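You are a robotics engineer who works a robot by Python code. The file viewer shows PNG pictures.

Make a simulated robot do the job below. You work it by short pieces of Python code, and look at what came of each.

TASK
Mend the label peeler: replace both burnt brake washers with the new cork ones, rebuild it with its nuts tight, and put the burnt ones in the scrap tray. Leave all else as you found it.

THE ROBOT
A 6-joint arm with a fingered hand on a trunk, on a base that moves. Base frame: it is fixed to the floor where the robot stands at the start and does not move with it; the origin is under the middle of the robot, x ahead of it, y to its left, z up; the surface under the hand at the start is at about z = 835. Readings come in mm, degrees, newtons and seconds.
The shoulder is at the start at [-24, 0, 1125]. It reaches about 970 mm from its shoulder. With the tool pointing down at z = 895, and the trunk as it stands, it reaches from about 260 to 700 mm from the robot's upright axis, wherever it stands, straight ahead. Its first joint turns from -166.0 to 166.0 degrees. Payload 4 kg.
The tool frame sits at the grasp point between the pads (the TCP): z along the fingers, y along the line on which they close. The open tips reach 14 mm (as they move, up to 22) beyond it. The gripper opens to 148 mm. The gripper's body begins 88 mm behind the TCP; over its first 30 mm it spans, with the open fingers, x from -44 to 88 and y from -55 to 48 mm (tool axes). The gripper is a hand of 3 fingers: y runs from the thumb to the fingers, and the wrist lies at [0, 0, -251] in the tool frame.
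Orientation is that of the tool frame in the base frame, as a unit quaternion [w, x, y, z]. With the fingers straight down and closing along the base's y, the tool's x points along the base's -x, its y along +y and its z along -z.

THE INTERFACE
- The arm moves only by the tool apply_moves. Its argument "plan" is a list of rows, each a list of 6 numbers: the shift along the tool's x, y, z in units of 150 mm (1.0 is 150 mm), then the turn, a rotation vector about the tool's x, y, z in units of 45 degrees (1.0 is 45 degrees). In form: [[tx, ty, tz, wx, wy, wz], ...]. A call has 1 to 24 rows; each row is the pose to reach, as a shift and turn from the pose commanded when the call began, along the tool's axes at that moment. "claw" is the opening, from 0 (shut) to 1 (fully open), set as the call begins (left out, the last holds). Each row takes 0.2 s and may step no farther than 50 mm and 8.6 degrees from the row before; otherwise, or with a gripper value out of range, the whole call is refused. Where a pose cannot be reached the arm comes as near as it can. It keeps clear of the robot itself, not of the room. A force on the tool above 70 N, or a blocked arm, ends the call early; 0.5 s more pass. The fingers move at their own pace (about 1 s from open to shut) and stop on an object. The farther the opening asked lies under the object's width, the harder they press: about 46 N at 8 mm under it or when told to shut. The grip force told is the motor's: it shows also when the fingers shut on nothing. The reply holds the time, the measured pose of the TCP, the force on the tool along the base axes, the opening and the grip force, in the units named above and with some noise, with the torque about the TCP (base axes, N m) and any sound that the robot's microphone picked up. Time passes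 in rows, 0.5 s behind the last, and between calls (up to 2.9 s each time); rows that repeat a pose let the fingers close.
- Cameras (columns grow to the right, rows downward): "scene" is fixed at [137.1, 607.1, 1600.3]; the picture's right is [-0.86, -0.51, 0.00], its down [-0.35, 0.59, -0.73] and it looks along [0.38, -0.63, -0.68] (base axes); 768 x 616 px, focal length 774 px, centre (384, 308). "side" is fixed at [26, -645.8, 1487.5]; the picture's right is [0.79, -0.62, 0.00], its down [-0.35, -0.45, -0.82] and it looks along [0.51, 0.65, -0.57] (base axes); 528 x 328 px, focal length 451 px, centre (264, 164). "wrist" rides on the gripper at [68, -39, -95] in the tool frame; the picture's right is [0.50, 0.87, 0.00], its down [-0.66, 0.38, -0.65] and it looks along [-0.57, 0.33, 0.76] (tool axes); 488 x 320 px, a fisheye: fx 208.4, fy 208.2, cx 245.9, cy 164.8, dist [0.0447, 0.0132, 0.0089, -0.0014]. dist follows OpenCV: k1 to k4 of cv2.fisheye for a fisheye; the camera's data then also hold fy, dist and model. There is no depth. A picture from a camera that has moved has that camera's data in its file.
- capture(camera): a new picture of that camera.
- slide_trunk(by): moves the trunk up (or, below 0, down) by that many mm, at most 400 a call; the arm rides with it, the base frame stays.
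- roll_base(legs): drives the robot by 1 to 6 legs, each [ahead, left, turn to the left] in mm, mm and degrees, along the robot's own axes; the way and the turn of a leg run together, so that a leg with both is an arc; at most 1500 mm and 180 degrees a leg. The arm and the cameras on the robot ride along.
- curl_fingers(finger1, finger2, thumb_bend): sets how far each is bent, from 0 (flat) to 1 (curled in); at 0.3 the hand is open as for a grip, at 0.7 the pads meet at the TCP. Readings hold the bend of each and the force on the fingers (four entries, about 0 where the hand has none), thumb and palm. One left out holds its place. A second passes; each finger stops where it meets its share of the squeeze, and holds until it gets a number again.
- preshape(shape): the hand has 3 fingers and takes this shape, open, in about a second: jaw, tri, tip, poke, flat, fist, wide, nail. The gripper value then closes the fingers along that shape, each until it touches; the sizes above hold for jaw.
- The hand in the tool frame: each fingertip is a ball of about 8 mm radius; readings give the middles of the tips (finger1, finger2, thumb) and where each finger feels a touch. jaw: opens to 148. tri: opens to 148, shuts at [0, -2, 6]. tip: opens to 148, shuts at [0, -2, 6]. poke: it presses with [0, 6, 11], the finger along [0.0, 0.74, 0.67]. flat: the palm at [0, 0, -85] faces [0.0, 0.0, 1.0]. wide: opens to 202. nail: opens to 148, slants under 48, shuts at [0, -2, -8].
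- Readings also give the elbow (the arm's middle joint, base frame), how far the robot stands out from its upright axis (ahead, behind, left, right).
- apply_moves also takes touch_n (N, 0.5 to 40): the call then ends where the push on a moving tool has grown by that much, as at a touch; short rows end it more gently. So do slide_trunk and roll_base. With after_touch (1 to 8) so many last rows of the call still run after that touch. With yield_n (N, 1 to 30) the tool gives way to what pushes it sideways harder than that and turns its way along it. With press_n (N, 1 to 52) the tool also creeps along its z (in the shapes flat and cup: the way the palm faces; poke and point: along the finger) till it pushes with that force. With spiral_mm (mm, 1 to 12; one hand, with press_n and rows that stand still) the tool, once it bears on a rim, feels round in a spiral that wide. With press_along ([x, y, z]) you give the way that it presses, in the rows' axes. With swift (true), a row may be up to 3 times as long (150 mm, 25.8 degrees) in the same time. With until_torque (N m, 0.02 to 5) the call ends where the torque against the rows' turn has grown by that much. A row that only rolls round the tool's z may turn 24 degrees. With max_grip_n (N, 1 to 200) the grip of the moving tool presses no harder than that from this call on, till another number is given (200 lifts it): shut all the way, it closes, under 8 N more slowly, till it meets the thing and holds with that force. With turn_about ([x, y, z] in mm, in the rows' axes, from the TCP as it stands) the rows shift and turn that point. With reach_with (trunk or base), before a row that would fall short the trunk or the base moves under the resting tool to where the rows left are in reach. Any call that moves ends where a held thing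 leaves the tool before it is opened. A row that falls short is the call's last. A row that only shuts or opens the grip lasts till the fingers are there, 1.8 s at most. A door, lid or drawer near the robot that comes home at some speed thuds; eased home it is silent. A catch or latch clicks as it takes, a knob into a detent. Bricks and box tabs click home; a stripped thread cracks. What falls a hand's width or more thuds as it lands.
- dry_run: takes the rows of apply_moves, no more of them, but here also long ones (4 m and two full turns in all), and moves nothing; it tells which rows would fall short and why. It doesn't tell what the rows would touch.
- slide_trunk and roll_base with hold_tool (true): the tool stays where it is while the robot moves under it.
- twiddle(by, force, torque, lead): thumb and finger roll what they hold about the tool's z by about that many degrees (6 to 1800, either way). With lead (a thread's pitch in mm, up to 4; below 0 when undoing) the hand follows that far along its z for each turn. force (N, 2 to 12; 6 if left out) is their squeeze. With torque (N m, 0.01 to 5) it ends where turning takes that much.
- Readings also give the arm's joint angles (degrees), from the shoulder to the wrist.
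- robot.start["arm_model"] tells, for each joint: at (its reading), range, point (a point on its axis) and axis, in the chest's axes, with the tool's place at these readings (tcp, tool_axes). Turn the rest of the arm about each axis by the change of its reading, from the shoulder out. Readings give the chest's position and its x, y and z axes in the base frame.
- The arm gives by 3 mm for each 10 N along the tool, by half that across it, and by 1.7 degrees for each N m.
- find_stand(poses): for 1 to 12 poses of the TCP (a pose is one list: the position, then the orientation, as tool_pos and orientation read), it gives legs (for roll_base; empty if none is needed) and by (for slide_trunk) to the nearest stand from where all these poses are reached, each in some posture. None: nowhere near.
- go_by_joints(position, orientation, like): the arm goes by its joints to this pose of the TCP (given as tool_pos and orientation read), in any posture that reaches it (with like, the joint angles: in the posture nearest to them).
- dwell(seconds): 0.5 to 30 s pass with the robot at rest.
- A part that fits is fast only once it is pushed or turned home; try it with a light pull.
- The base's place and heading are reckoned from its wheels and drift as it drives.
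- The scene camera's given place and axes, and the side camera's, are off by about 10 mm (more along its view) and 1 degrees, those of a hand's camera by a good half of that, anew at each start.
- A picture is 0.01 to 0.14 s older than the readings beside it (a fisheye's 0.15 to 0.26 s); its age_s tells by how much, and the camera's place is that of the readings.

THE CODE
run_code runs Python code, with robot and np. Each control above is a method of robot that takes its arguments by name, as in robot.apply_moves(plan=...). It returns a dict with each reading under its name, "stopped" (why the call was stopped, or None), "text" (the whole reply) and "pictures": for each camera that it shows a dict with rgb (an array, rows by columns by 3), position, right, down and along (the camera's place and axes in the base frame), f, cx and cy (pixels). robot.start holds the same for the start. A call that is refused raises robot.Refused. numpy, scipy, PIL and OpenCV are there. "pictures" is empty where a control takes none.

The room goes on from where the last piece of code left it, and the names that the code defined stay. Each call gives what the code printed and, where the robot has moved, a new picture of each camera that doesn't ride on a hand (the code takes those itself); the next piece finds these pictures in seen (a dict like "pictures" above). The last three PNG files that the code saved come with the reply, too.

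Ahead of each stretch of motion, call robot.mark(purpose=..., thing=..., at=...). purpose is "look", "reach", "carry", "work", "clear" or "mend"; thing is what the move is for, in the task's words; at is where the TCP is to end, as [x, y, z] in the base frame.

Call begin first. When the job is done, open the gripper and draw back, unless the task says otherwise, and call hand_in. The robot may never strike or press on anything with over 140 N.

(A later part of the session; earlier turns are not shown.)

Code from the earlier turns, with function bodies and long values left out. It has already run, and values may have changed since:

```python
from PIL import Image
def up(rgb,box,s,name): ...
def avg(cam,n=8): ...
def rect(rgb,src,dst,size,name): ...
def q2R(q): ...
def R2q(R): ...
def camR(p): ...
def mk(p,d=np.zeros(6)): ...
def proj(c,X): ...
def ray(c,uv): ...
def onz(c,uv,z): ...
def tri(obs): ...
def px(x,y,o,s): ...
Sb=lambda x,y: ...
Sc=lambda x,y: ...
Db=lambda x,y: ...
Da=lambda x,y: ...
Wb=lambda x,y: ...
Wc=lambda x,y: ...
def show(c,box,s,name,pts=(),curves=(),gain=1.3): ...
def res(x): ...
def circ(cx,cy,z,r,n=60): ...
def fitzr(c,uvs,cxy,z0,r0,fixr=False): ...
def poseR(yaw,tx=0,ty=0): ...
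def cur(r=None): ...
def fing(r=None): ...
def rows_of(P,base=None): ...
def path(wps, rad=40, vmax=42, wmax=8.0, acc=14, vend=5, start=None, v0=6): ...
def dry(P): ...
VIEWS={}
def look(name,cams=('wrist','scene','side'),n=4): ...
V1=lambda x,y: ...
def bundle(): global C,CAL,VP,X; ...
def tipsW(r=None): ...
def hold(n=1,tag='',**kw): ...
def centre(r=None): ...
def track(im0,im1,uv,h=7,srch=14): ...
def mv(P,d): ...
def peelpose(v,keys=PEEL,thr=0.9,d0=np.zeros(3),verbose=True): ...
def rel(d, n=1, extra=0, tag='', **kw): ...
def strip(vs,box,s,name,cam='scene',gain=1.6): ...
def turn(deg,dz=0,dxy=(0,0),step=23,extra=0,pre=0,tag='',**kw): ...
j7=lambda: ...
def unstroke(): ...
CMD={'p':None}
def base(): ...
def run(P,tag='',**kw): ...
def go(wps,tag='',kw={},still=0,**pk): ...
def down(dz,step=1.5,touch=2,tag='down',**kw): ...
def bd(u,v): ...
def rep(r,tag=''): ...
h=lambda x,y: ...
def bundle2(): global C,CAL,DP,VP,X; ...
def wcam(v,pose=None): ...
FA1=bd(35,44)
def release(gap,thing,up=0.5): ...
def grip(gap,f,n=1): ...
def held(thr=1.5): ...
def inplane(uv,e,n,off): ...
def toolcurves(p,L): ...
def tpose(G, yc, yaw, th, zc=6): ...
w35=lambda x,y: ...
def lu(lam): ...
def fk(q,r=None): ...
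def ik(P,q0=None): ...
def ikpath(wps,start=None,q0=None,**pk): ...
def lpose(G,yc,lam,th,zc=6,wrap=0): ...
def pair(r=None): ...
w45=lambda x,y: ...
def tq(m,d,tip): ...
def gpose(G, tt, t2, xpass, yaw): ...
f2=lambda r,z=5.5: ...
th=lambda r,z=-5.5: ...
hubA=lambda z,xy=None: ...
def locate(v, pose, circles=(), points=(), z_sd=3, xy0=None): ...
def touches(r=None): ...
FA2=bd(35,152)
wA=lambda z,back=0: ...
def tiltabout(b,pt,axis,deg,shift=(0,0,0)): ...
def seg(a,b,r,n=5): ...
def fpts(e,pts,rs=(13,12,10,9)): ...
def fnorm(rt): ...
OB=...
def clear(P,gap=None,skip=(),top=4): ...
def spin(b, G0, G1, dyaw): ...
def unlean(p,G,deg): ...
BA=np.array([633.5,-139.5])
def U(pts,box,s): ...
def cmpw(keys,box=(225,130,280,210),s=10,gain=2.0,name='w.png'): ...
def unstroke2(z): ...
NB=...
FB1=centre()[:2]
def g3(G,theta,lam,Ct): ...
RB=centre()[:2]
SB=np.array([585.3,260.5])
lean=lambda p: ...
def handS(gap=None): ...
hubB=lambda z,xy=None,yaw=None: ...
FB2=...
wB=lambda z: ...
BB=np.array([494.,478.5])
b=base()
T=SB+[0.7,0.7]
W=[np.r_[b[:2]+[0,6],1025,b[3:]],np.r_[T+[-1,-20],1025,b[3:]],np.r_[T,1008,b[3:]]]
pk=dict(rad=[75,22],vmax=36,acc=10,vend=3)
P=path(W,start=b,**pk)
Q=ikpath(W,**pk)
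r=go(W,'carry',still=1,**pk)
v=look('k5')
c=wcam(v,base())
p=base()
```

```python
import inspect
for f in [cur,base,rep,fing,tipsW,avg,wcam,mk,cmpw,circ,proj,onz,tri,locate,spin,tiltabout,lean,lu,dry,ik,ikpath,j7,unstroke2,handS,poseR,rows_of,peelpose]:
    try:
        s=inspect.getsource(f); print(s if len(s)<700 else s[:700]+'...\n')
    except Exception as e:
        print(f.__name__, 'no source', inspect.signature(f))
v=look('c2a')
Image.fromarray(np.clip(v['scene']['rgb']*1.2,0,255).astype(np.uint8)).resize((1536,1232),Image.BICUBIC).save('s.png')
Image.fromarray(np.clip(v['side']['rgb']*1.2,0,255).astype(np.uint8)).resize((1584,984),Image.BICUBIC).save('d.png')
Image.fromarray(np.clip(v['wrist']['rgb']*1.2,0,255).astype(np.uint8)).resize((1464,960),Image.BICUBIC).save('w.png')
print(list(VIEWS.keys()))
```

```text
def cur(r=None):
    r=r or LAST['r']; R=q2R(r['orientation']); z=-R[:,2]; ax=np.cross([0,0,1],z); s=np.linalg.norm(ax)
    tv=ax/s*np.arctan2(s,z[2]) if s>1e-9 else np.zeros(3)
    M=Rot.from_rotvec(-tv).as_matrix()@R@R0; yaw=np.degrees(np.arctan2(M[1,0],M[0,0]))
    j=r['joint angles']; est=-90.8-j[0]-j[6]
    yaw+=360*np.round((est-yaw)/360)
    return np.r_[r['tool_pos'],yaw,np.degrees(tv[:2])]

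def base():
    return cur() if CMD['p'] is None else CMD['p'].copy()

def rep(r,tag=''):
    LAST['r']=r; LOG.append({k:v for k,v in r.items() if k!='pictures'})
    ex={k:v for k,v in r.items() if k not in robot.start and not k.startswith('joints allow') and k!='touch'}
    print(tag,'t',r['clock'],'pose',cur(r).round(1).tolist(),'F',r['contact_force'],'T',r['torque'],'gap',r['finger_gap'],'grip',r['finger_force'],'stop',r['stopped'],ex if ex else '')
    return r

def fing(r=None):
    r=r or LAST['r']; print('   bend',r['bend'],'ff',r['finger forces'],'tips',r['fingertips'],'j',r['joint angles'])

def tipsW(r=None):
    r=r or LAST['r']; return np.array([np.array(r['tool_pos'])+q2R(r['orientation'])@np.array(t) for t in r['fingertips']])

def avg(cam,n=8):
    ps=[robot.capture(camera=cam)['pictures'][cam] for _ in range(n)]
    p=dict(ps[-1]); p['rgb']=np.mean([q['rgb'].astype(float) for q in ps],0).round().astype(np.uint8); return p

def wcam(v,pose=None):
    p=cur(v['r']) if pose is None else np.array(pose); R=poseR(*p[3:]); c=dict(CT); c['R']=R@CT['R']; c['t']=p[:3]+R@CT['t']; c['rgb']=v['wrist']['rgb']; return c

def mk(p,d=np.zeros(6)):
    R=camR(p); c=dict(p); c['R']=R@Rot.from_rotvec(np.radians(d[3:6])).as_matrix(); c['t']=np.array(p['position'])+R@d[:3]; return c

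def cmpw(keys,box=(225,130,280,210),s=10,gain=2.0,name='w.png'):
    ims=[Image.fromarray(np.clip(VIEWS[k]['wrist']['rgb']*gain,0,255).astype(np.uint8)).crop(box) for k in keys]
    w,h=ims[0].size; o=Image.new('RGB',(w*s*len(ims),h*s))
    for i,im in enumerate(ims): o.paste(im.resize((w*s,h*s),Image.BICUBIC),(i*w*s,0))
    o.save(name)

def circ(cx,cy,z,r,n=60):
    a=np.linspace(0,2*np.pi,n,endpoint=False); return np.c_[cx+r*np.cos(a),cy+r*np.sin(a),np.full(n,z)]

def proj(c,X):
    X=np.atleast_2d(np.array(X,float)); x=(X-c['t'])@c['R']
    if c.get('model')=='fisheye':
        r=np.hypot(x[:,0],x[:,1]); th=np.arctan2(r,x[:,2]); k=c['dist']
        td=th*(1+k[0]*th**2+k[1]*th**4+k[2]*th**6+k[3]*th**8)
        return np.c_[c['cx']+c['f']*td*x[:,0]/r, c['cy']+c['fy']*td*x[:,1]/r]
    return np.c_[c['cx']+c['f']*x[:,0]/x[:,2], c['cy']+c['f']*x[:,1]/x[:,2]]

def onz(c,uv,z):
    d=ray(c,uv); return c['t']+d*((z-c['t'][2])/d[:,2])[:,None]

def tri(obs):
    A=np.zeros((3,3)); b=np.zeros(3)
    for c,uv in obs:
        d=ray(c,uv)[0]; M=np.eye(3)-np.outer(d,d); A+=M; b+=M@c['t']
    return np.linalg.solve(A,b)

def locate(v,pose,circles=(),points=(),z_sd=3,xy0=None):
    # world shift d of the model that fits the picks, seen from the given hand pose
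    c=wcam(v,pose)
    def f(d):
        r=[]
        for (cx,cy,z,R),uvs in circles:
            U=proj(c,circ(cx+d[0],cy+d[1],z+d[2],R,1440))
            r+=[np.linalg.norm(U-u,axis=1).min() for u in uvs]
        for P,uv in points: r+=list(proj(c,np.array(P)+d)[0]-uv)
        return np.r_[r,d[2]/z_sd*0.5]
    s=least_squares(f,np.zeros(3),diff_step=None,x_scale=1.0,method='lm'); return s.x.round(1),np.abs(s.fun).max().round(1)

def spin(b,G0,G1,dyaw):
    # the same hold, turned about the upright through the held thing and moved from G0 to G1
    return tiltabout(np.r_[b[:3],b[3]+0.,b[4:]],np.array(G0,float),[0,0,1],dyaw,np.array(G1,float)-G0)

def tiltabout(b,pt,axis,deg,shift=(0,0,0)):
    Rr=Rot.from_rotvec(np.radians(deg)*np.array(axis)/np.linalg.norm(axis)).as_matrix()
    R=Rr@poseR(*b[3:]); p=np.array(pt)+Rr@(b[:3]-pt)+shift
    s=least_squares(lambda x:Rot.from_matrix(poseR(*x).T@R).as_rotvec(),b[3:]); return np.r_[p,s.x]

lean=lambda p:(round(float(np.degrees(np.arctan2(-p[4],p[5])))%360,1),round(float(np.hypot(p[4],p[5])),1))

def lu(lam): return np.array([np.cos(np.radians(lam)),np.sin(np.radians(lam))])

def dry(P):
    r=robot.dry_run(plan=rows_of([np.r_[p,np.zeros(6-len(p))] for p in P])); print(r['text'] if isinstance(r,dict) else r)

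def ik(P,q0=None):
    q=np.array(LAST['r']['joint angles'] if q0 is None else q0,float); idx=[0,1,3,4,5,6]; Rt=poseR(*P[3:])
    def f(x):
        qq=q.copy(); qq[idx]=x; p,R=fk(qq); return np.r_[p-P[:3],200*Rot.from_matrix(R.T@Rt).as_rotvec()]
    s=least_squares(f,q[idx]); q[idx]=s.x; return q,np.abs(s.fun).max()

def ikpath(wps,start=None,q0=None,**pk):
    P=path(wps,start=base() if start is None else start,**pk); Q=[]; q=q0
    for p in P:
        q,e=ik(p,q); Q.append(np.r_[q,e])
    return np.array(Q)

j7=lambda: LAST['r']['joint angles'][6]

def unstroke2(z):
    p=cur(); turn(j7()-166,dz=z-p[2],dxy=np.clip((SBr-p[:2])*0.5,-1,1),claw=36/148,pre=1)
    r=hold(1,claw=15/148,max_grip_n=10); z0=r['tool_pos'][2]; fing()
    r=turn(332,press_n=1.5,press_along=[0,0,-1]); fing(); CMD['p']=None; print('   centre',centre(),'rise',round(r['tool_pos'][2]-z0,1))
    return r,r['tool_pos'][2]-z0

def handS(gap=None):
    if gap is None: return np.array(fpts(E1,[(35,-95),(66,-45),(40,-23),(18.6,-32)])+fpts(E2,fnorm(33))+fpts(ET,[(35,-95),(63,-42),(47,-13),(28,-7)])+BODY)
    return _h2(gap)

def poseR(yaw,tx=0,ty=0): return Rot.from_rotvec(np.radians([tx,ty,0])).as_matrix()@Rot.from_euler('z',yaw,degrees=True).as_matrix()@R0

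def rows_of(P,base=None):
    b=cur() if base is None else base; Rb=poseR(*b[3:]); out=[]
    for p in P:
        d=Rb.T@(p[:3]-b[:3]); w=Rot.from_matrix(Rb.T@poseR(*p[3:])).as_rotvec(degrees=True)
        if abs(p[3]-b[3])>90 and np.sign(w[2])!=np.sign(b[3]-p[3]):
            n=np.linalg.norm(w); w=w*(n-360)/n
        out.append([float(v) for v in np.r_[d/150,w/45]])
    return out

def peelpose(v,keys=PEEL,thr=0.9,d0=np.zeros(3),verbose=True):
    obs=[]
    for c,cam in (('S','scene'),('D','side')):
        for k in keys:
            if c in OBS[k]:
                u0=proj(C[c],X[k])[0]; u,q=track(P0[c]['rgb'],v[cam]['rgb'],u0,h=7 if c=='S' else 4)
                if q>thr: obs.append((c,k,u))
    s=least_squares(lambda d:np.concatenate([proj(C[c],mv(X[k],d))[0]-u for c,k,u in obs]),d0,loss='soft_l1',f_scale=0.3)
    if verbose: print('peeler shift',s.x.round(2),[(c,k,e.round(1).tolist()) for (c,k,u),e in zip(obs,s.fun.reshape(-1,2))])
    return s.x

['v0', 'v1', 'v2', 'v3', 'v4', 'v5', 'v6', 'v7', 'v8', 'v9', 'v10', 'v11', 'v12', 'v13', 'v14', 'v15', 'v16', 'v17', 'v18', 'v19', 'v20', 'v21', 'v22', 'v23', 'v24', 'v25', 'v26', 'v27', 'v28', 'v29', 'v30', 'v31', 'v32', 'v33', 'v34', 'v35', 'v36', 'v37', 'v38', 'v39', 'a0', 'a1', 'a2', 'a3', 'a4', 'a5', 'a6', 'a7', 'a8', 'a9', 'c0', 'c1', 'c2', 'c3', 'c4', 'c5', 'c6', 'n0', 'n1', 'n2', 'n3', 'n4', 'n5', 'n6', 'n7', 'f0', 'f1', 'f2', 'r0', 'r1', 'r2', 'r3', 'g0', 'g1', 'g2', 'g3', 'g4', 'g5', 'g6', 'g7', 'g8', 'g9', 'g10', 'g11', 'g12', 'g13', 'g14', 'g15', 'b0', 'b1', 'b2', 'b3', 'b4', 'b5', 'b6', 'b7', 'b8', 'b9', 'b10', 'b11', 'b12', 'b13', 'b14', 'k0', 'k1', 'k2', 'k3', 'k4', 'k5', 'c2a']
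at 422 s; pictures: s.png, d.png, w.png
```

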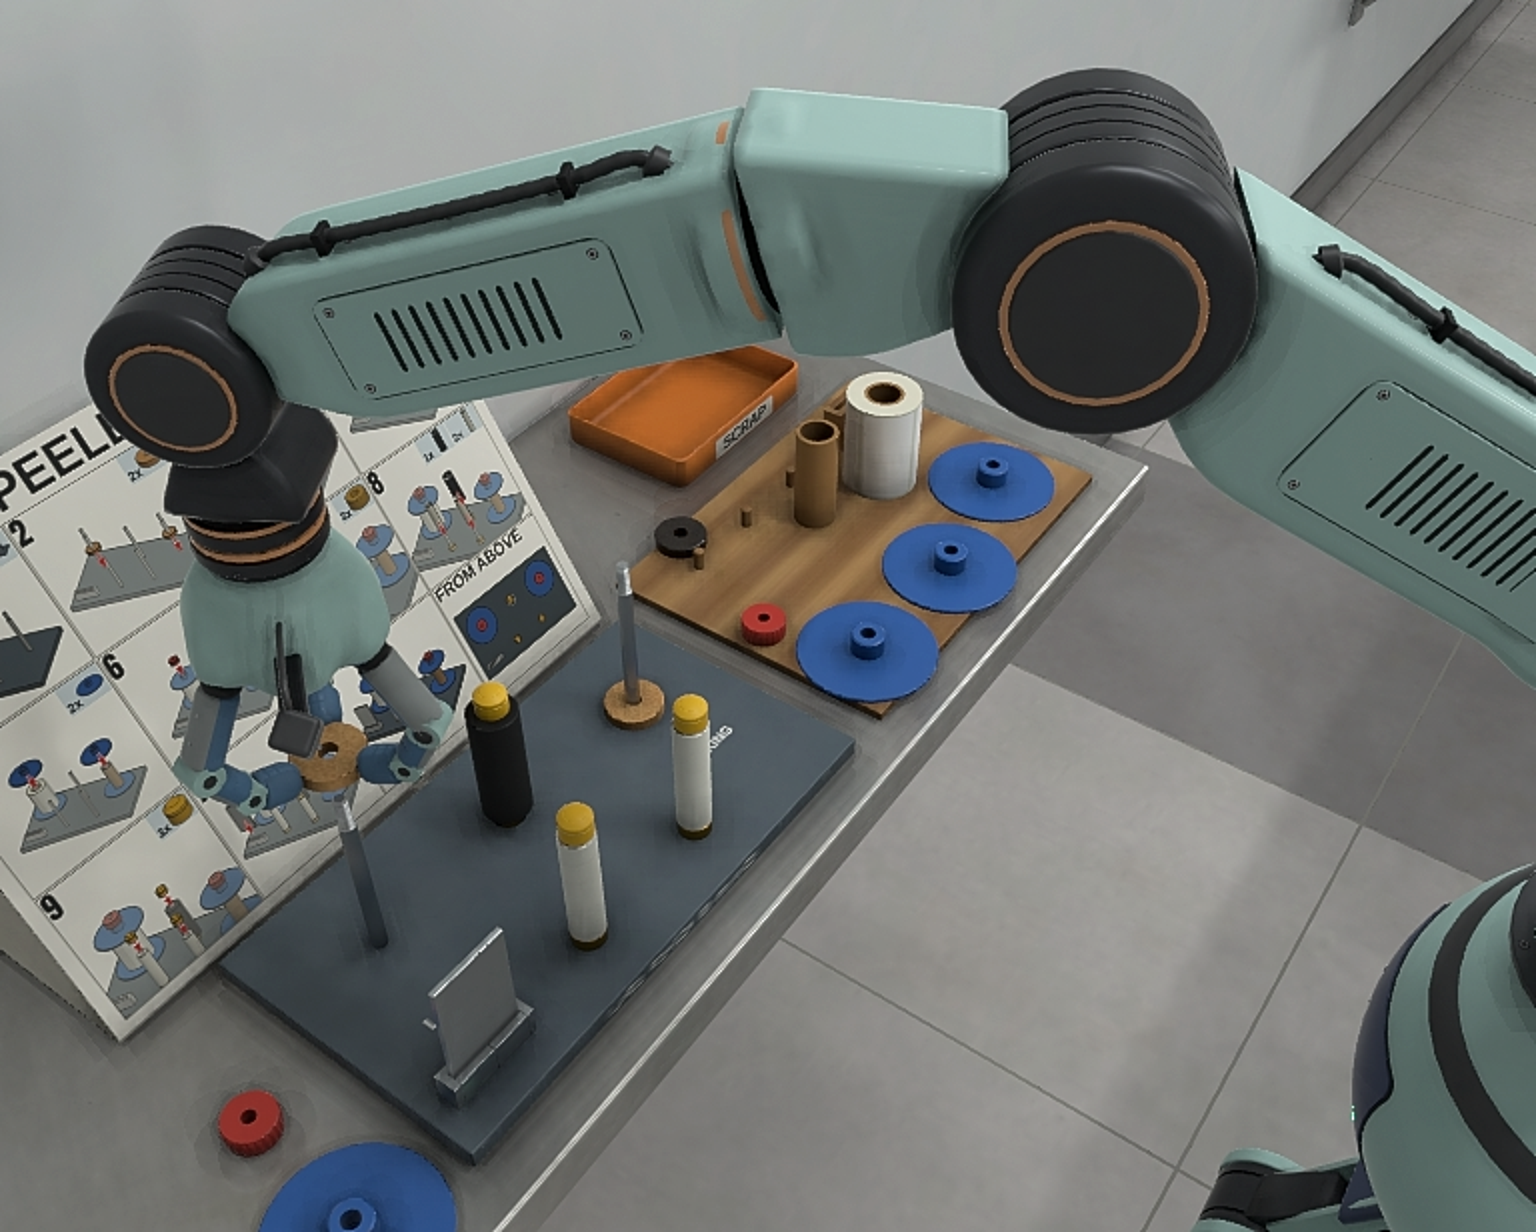

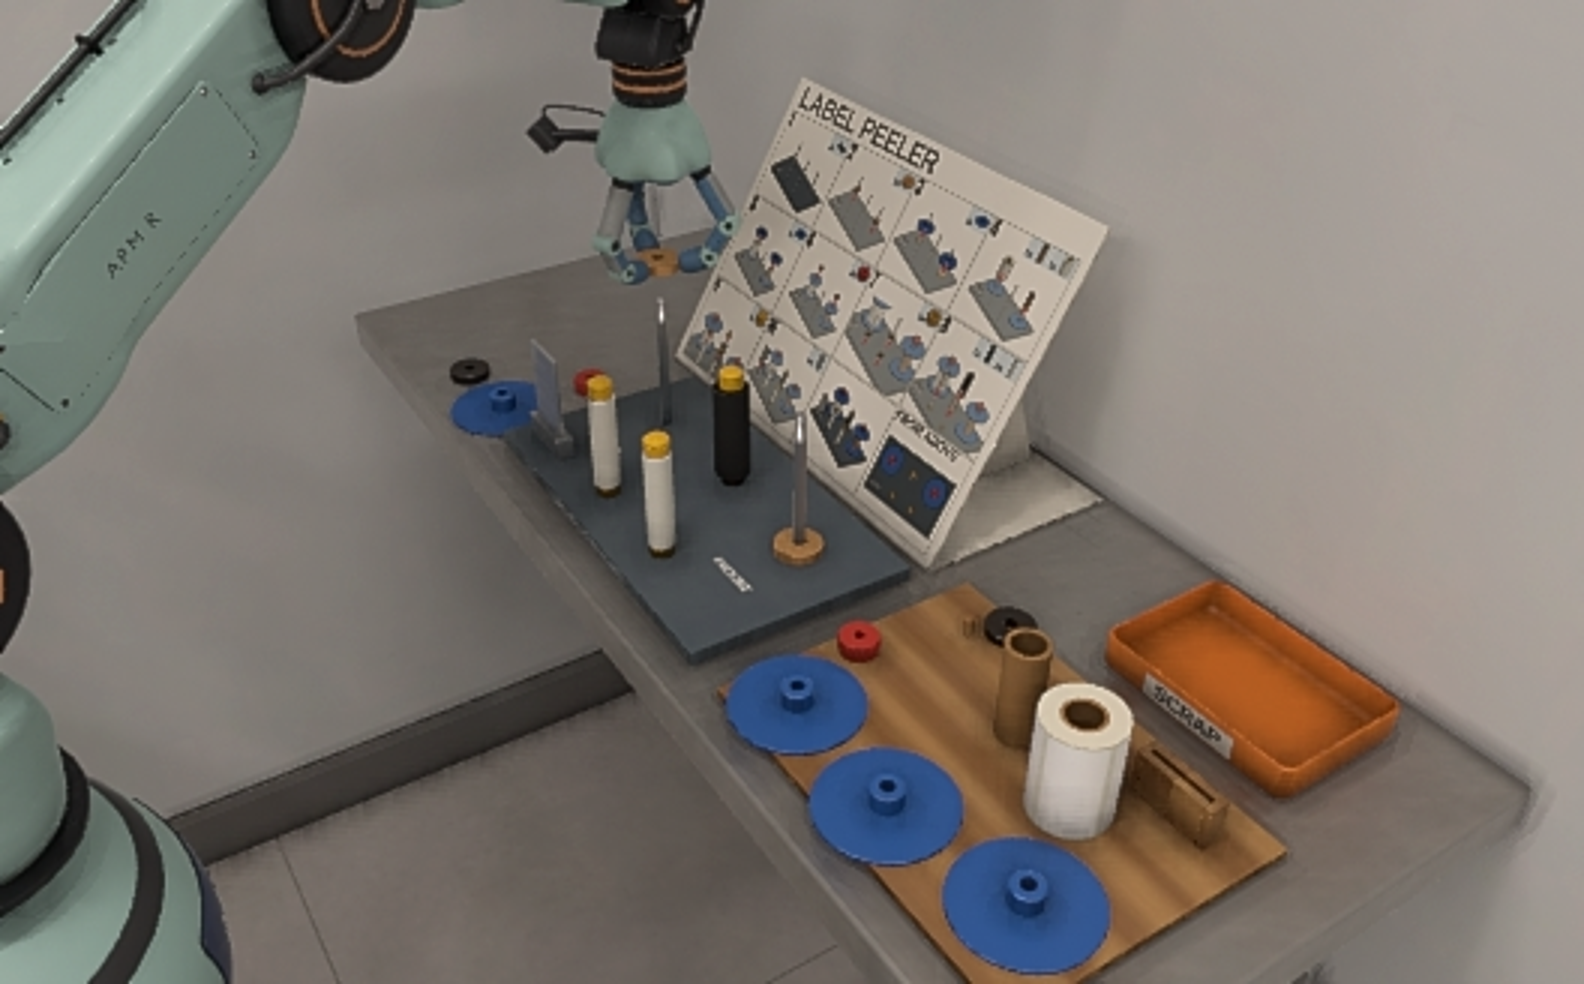

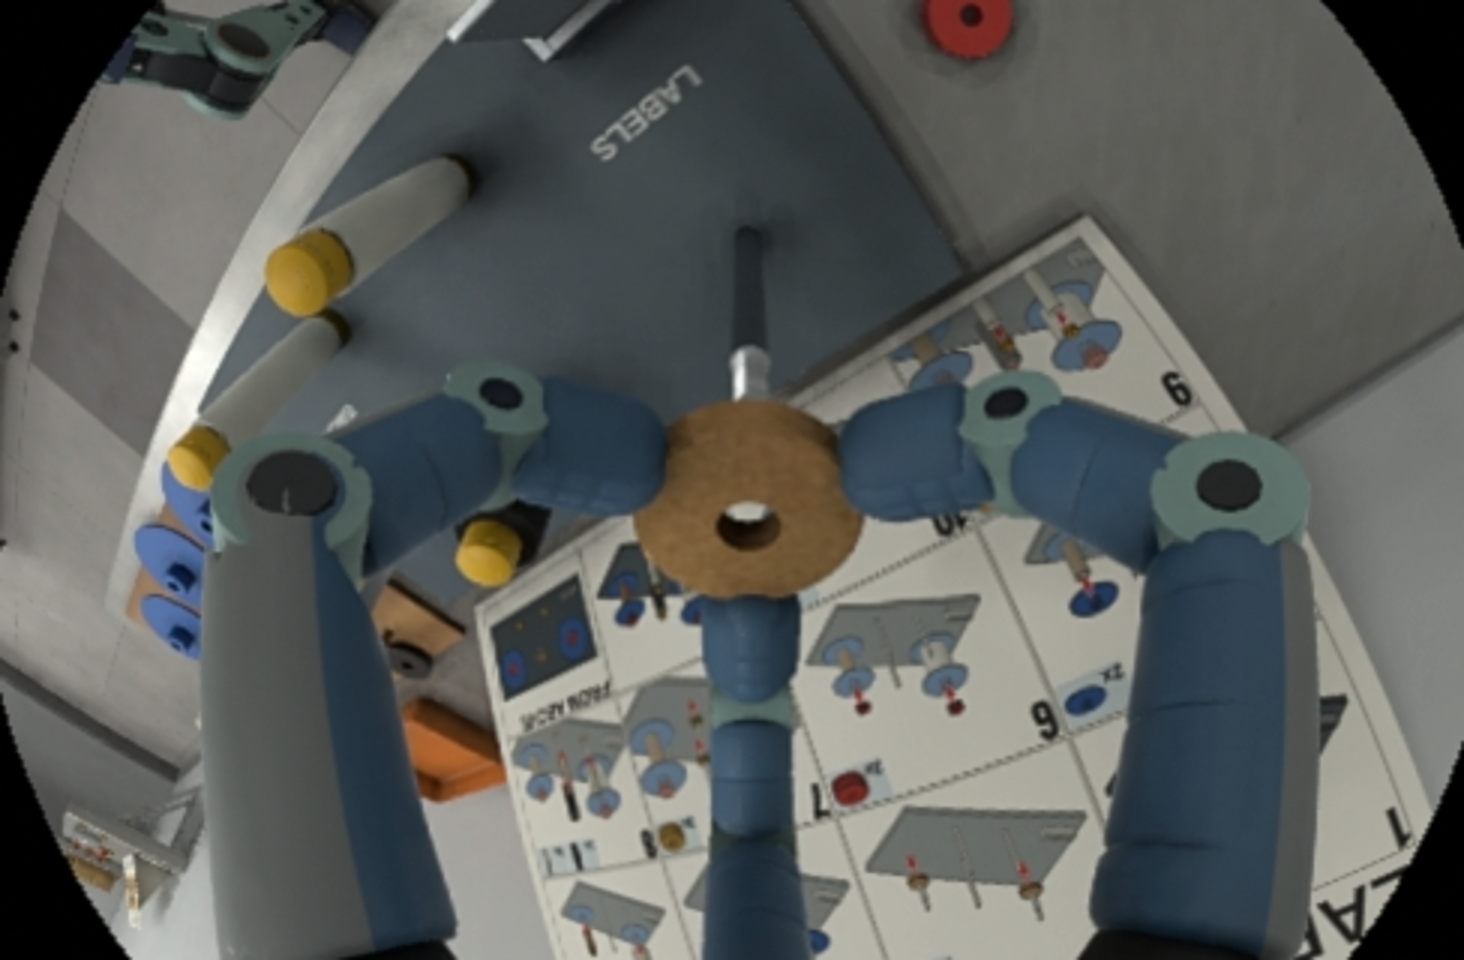

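```python
robot.mark(purpose='carry',thing='cork washer',at=[586.5,261.7,897])
yw=-72.914
P=[[586.3,261.5,1000,yw,0,0],[586.5,261.7,990,yw,0,0]]+[[586.5,261.7,z,yw,0,0] for z in list(np.arange(985,950,-4.))+list(np.arange(947,896,-5.))]
print(len(P))
r=run(P,'thread',touch_n=2.5); fing(); touches()
v=look('c2b'); cmpw(['c2a','c2b'],box=(190,60,310,220),s=6,gain=1.6)
```

```text
22
thread t 425.3 pose [586.4, 261.0, 954.9, -72.9, 0.1, 0.1] F [0.9, -0.8, 0.3] T [0.02, 0.01, -0.01] gap 35.0 grip 7.3 stop stopped in row 12: the force on the tool changed by as much as was asked; the commanded pose now lies on the row's line, as far along as the tool got {'stopped in row 12': "the force on the tool changed by as much as was asked; the commanded pose now lies on the row's line, as far along as the tool got"}
   bend [0.67, 0.66, 0.53] ff [5.2, 6.0, 0.1, 0.0, 6.3, 0.1] tips [[22.1, 12.0, -9.0], [-20.3, 10.1, -9.3], [0.0, -25.8, -9.6]] j [-23.8, 48.8, 0.0, 57.0, -3.4, 67.4, 7.7]
    f1 touch world [587.6 279.1 963.4] rel tip [-3.8 -6.5 -0.5]
    f2 touch world [598.3 246.2 963.3] rel tip [-3.8  1.7 -0.9]
    th touch world [566.6 255.4 964. ] rel tip [ 4.8  2.  -0.5]
at 425 s; pictures: scene, side, w.png
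```

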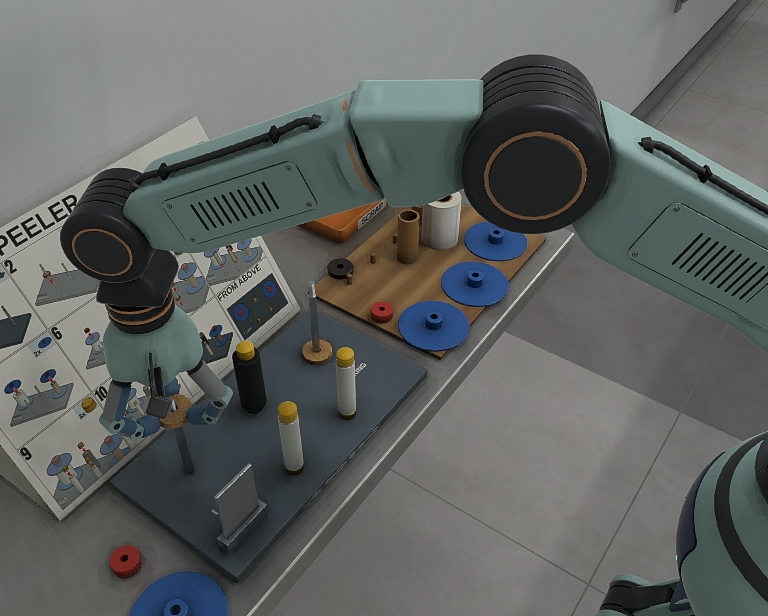

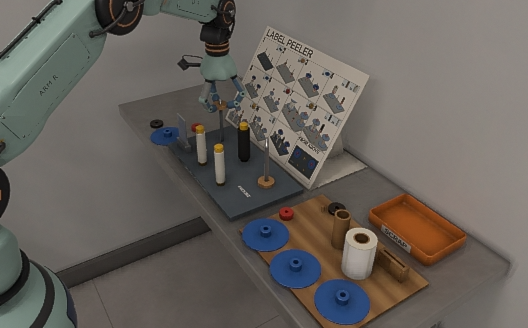

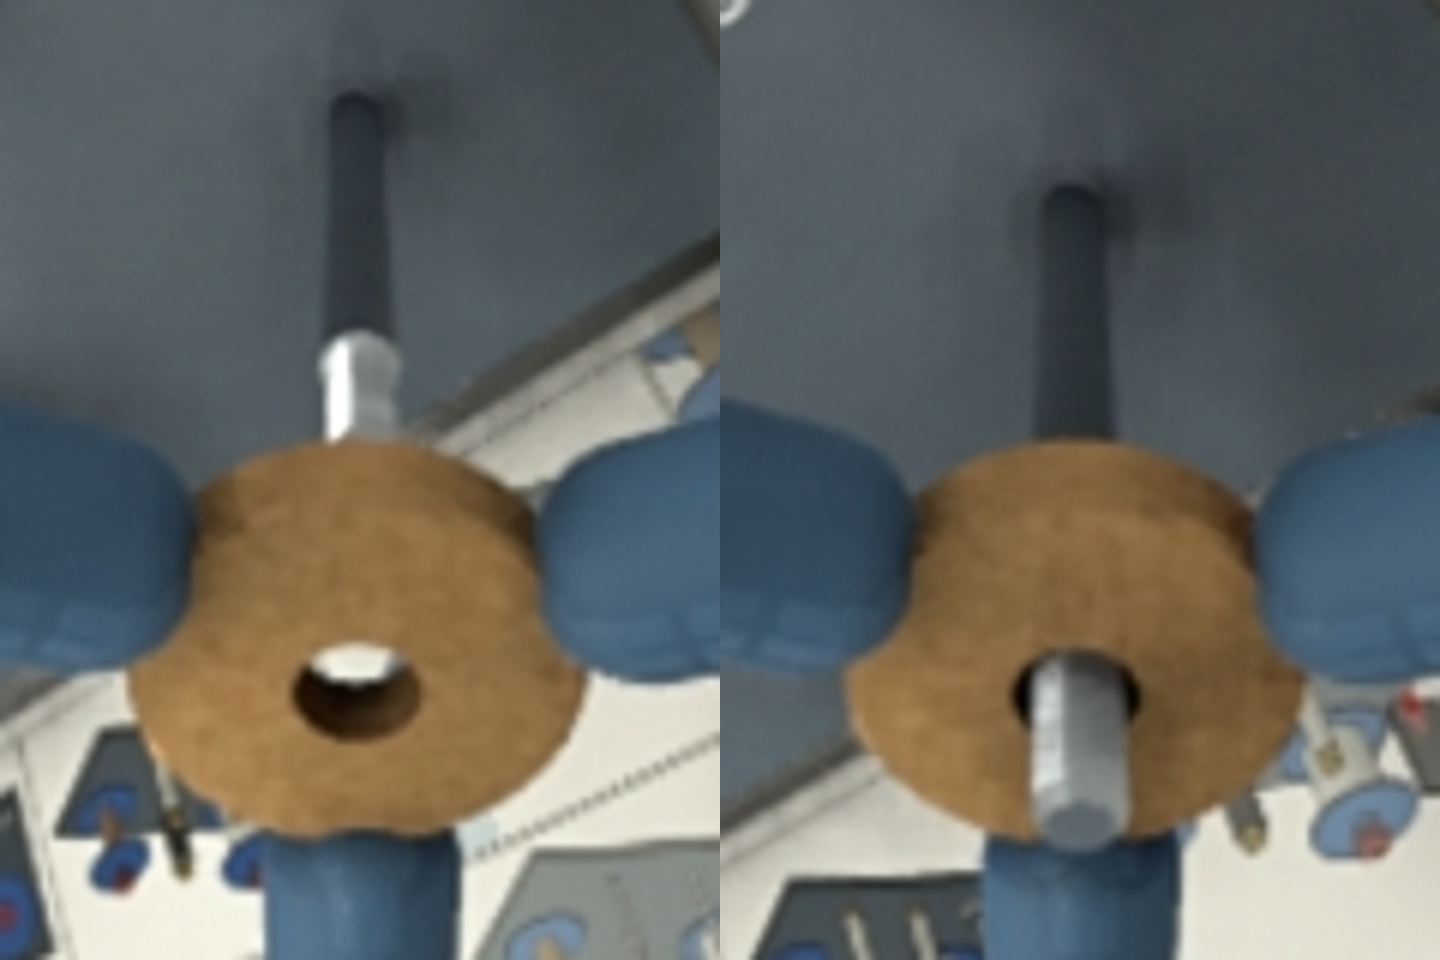

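```python
P=[[586.8,261.4,z,yw,0,0] for z in [954.5,952,949]+list(np.arange(944,896,-5.))+[897]]
# rows from the commanded pose (on the line at 586.5, 261.7)
CMD['p']=np.array([586.5,261.7,954.9,yw,0,0])
r=run(P,'thread',touch_n=3); fing(); touches()
v=look('c2c'); cmpw(['c2b','c2c'],box=(190,60,310,260),s=5,gain=1.6)
```

```text
thread t 428.5 pose [588.0, 261.2, 898.0, -72.9, 0.1, 0.1] F [0.0, 0.1, 0.5] T [0.0, 0.01, 0.05] gap 34.9 grip 7.9 stop None 
   bend [0.67, 0.66, 0.53] ff [5.2, 5.3, 0.0, 0.0, 6.8, 0.1] tips [[21.5, 10.3, -8.8], [-21.9, 11.4, -9.2], [0.0, -25.8, -9.6]] j [-23.4, 53.0, 0.0, 58.4, -3.5, 61.7, 7.8]
    f1 touch world [589.  279.5 906.8] rel tip [-2.6 -5.3 -0. ]
    f2 touch world [600.1 245.9 905.5] rel tip [-5.2  2.3 -1.7]
    th touch world [568.8 255.6 907. ] rel tip [ 5.5  2.  -0.6]
at 428 s; pictures: scene, side, w.png
```

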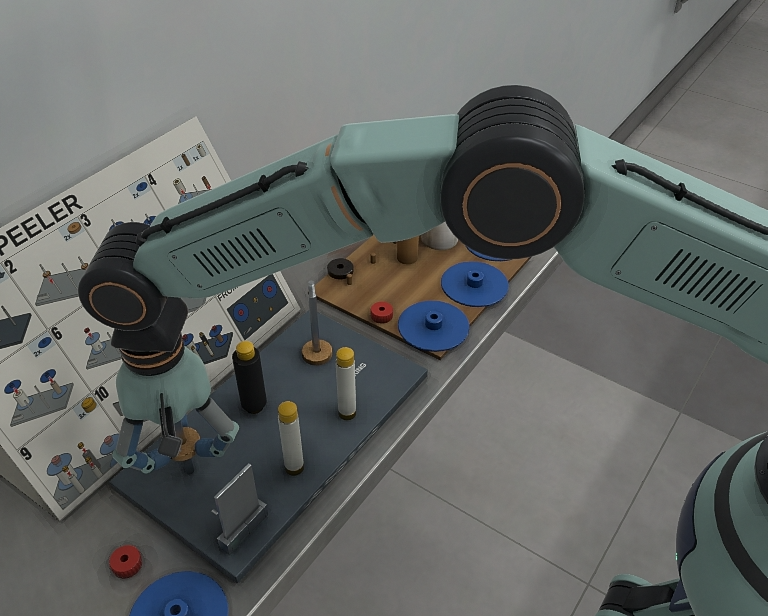

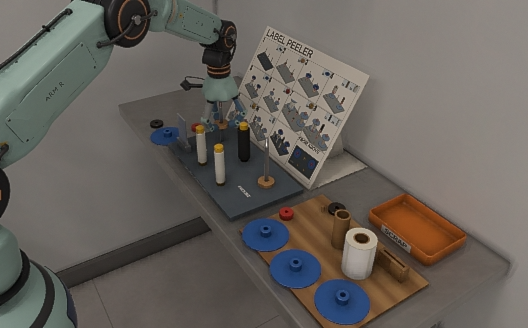

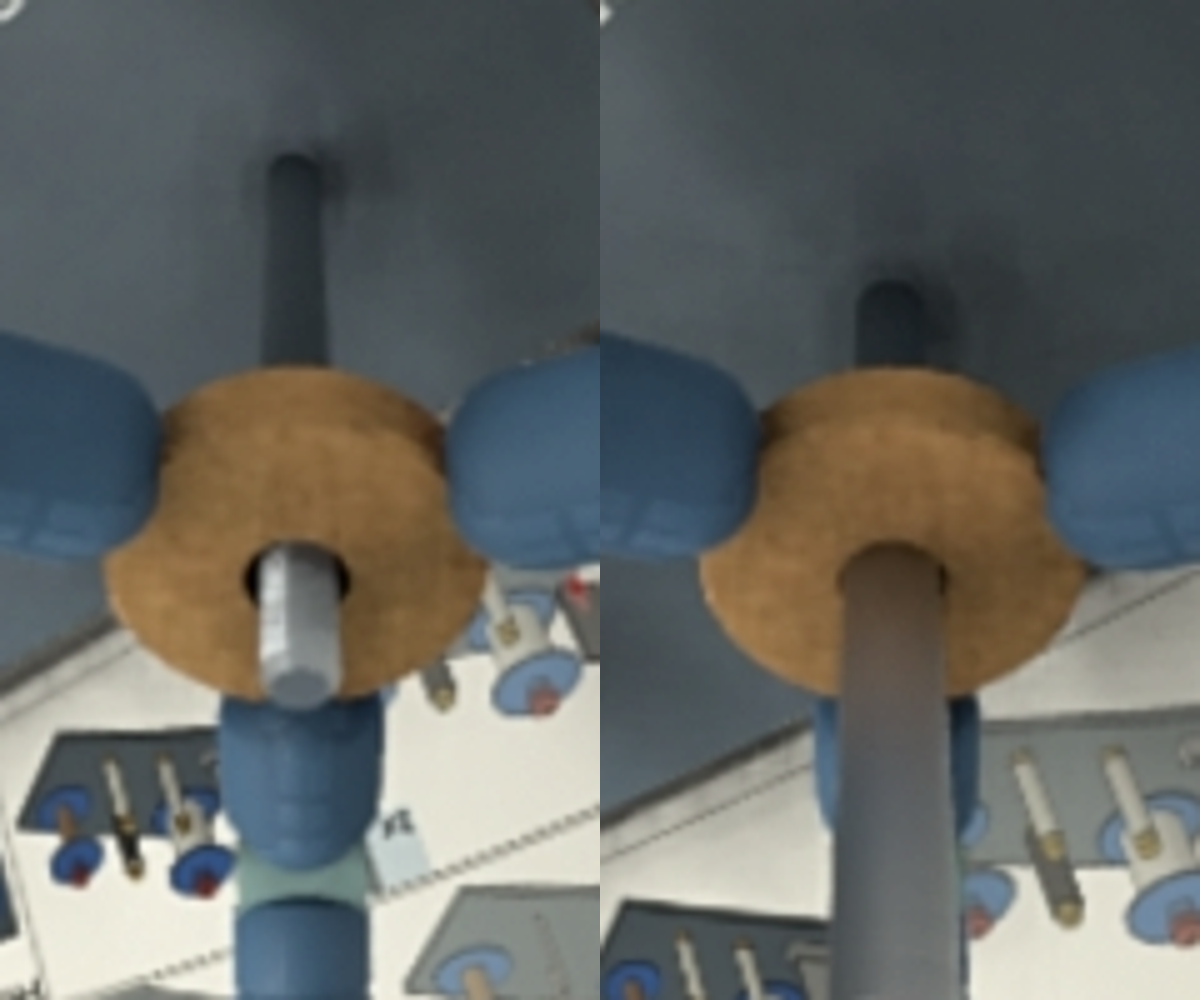

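```python
print(FB2,NB,BB,FA1,FA2,FB1,RB,BA)
release(45,'cork washer')
v=look('c2d',cams=('wrist',),n=2); 
b=base()
W=[[b[0],b[1],1012,yw],[FB2[0],FB2[1],1012,yw],[FB2[0],FB2[1],885,yw]]
P=path(W,start=b,rad=[22,60,0])
print(len(P),clear(P,gap='31',skip=('spB','FB2','FB2h')), clear([np.r_[FB2[0],FB2[1],840,yw,0,0]],gap='25',skip=('FB2','FB2h')))
print(clear(P[4:],gap='31',skip=('FB2','FB2h')))
print(P.round(0)[:,:3].tolist())
Image.fromarray(np.clip(v['wrist']['rgb']*1.4,0,255).astype(np.uint8)).resize((976,640),Image.BICUBIC).save('w.png')
```

```text
[489.38106508 393.74747141] [573.42 378.27] [494.  478.5] [ 451.976 -102.404] [ 442.688 -209.972] [ 458.   -320.93] [ 537.91 -282.54] [ 633.5 -139.5]
open t 429.6 pose [588.0, 261.3, 898.0, -72.9, -0.1, 0.1] F [-0.4, -0.3, 0.1] T [-0.02, -0.04, 0.02] gap 46.7 grip 0.2 stop None 
12 [('peel0', (26.9, 34)), ('peel1', (31.6, 34)), ('r2', (34.8, 34)), ('hold5', (37.2, 27))] [('burntB', (11.9, 9)), ('plate4', (22.2, 23)), ('plate3', (23.2, 23)), ('nutB', (26.0, 23))]
[('hold5', (37.2, 27)), ('spB', (37.7, 24)), ('peel5', (43.7, 18)), ('burntB', (44.2, 9))]
[[587.0, 261.0, 910.0], [587.0, 261.0, 937.0], [587.0, 261.0, 977.0], [578.0, 274.0, 1011.0], [553.0, 307.0, 1012.0], [528.0, 341.0, 1012.0], [504.0, 374.0, 1004.0], [491.0, 392.0, 972.0], [489.0, 394.0, 938.0], [489.0, 394.0, 912.0], [489.0, 394.0, 894.0], [489.0, 394.0, 885.0]]
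at 430 s; pictures: scene, side, w.png
```

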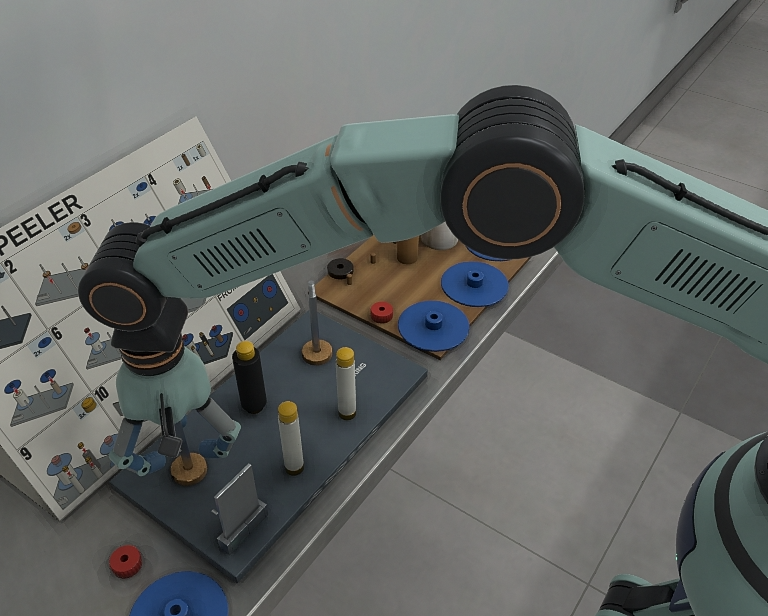

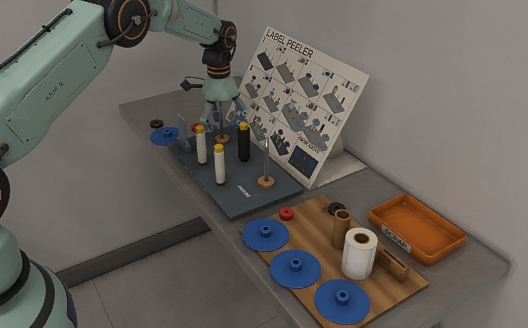

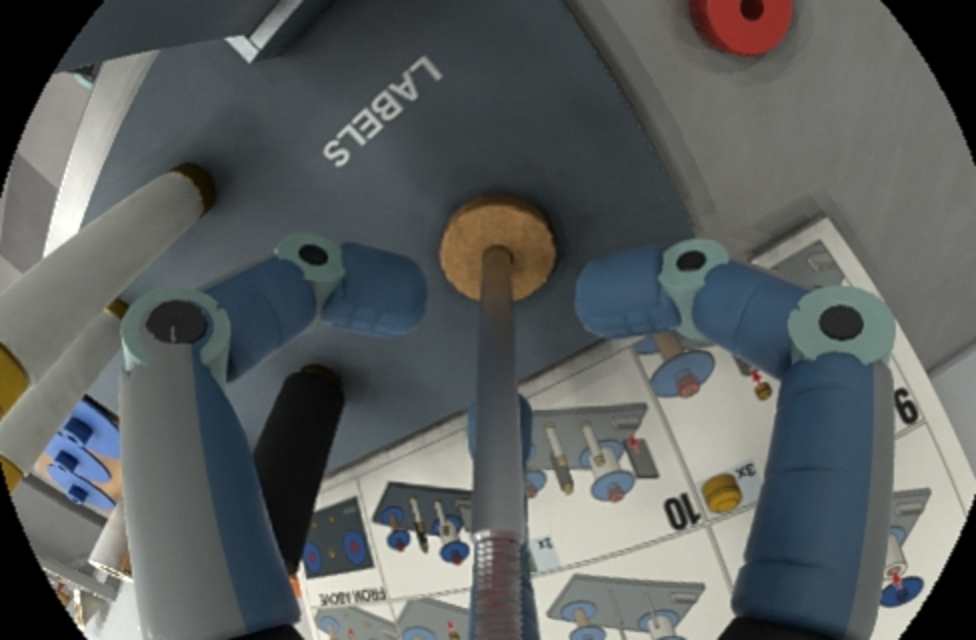

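```python
robot.mark(purpose='reach',thing='lower flange of the labels reel',at=[FB2[0],FB2[1],840])
W=[[b[0],b[1],1012,yw],[FB2[0],FB2[1],1012,yw],[FB2[0],FB2[1],868,yw]]
r=go(W,'to flange',kw=dict(claw=34/148,max_grip_n=9),rad=[20,60,0],still=1,vmax=38); fing()
v=look('e0'); c=wcam(v,CMD['p'])
show(c,(170,60,330,200),7,'w.png',curves=[circ(FB2[0],FB2[1],854,12),circ(FB2[0],FB2[1],854,5.5,20),circ(FB2[0],FB2[1],840,50,120)],gain=1.5)
```

```text
to flange n=15 t 432.8 pose [487.8, 394.2, 870.6, -72.9, -0.1, 0.1] F [-0.5, -0.1, 0.2] T [0.0, 0.02, 0.0] gap 34.0 grip 0.1 stop None 
   bend [0.66, 0.66, 0.54] ff [0.0, 0.0, 0.0, 0.0, 0.0, 0.1] tips [[22.6, 12.0, -8.3], [-21.2, 11.5, -6.9], [0.3, -25.8, -7.6]] j [-37.7, 53.2, 0.0, 65.2, -5.6, 55.8, 23.6]
at 433 s; pictures: scene, side, w.png
```

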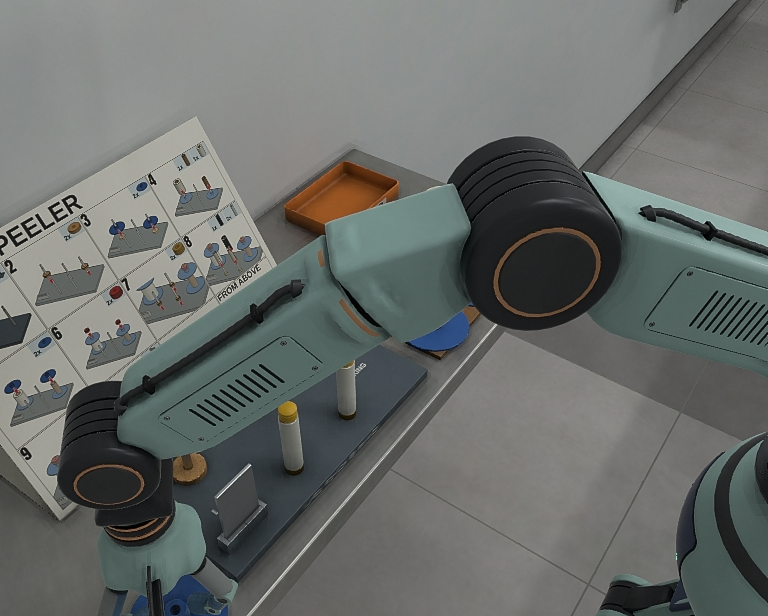

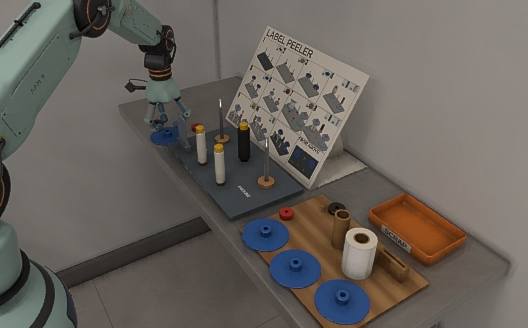

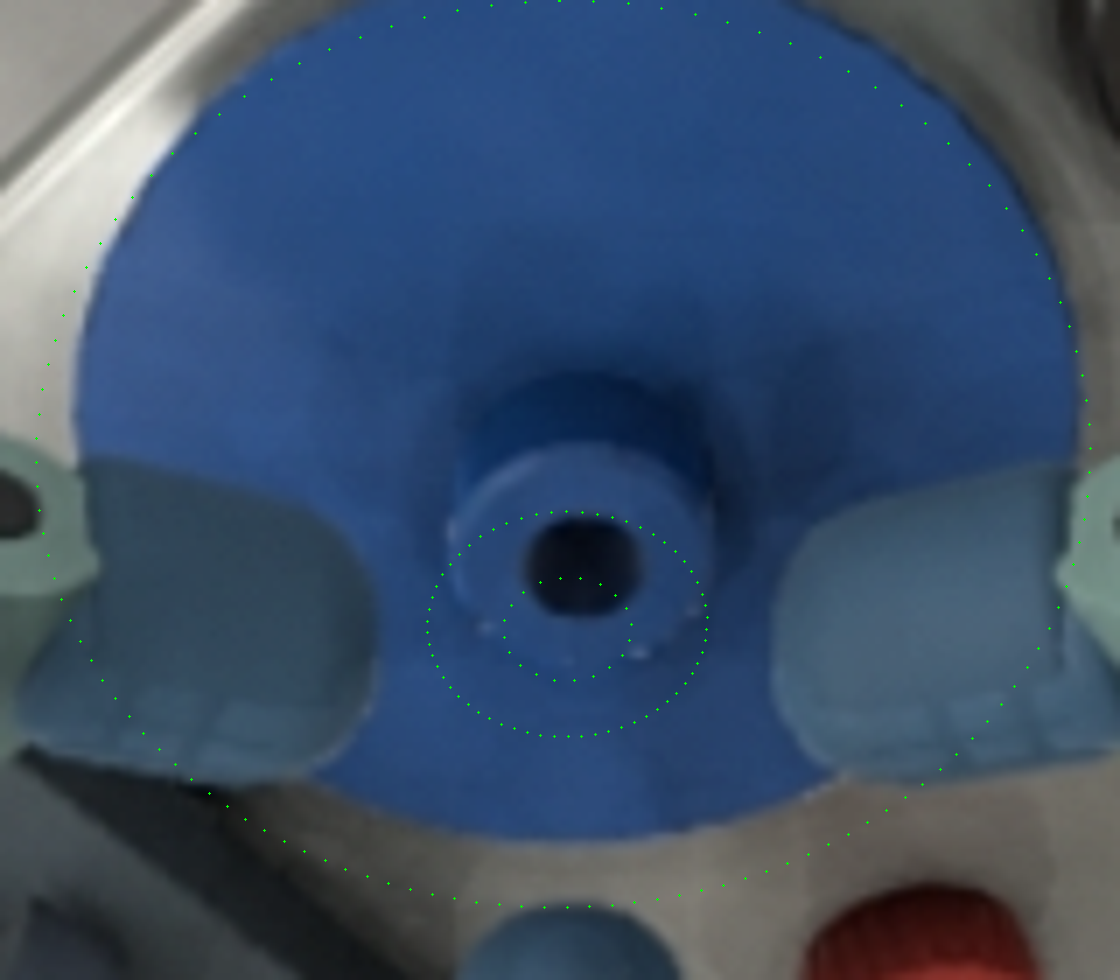

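```python
v=look('e1',cams=('wrist',)); c=wcam(v,CMD['p'])
rr=robot.capture(camera='wrist'); print({k:rr[k] for k in ('clock','tool_pos') if k in rr})
show(c,(170,50,330,200),7,'w.png',curves=[circ(FB2[0],FB2[1],854,12),circ(FB2[0],FB2[1],854,5.5,20),circ(FB2[0],FB2[1],840,50,120)],gain=1.5)
```

```text
{}
at 433 s; pictures: w.png
```

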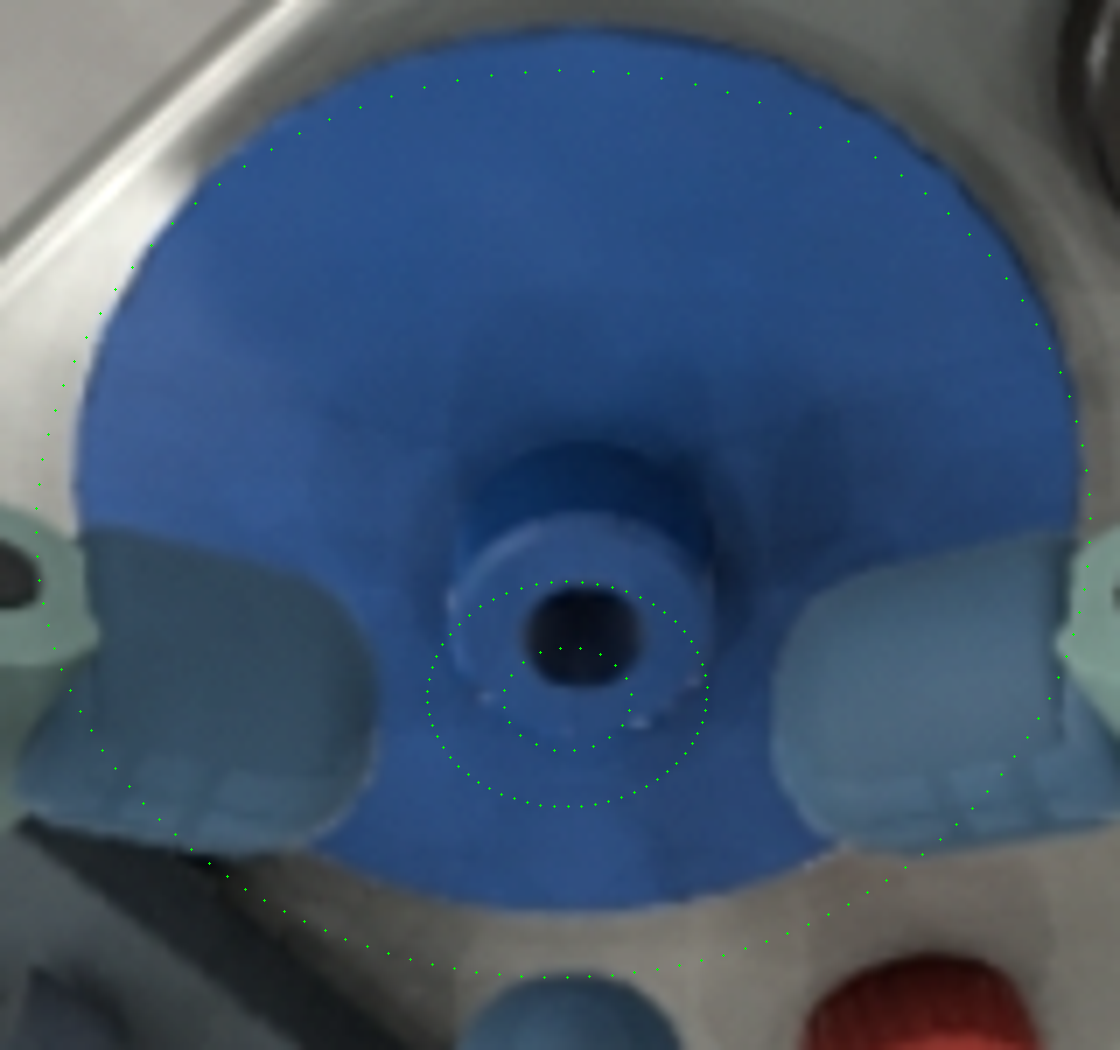

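```python
box=np.array((170,50,330,200))
rim=U([(580,28),(75,470),(1083,460),(575,910),(200,180),(960,185),(320,848),(838,845)],box,7)
hole=U([(582,585),(582,688),(524,636),(642,636)],box,7)
for zs in (3,30):
    print(locate(v,CMD['p'],circles=[((FB2[0],FB2[1],839.5,50),rim),((FB2[0],FB2[1],854,5.3),hole)],z_sd=zs), locate(v,cur(),circles=[((FB2[0],FB2[1],839.5,50),rim),((FB2[0],FB2[1],854,5.3),hole)],z_sd=zs))
print(cur(),CMD['p'])
```

```text
(array([-0.1,  2.3, -8.3]), np.float64(1.4)) (array([-1.7,  2.6, -5.7]), np.float64(1.2))
(array([-0.1,  2.2, -8.4]), np.float64(1.3)) (array([-1.7,  2.6, -5.8]), np.float64(1.3))
[487.8        394.2        870.6        -72.91442018  -0.09220055
   0.06811832] [489.38106508 393.74747141 868.         -72.914        0.
   0.        ]
at 433 s; pictures: none, as the robot has not moved
```

```python
x,y=FB2[0]-0.4,FB2[1]+2.2
P=[[x,y,z,yw,0,0] for z in [863,858,853,848,845,843,841.5,840,838.5,837,835.5,834,832.5,831]]
r=run(P,'down',touch_n=2.5); fing(); touches()
v=look('e2',cams=('wrist',),n=2); cmpw(['e1','e2'],box=(170,60,330,230),s=4,gain=1.6)
```

```text
down t 435.8 pose [488.6, 395.9, 838.8, -72.9, -0.1, 0.1] F [0.6, -0.4, 0.5] T [0.02, -0.01, 0.0] gap 34.0 grip 0.0 stop stopped in row 12: the force on the tool changed by as much as was asked; the commanded pose now lies on the row's line, as far along as the tool got {'stopped in row 12': "the force on the tool changed by as much as was asked; the commanded pose now lies on the row's line, as far along as the tool got"}
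   bend [0.66, 0.66, 0.54] ff [0.0, 0.1, 0.0, 0.0, 0.3, 0.0] tips [[22.6, 12.0, -8.3], [-21.2, 11.5, -6.9], [0.3, -25.8, -7.6]] j [-37.6, 56.5, 0.0, 64.3, -5.8, 53.5, 23.7]
    th touch world [464.7 388.9 839.1] rel tip [ 0.9  0.3 -7.3]
at 436 s; pictures: scene, side, w.png
```

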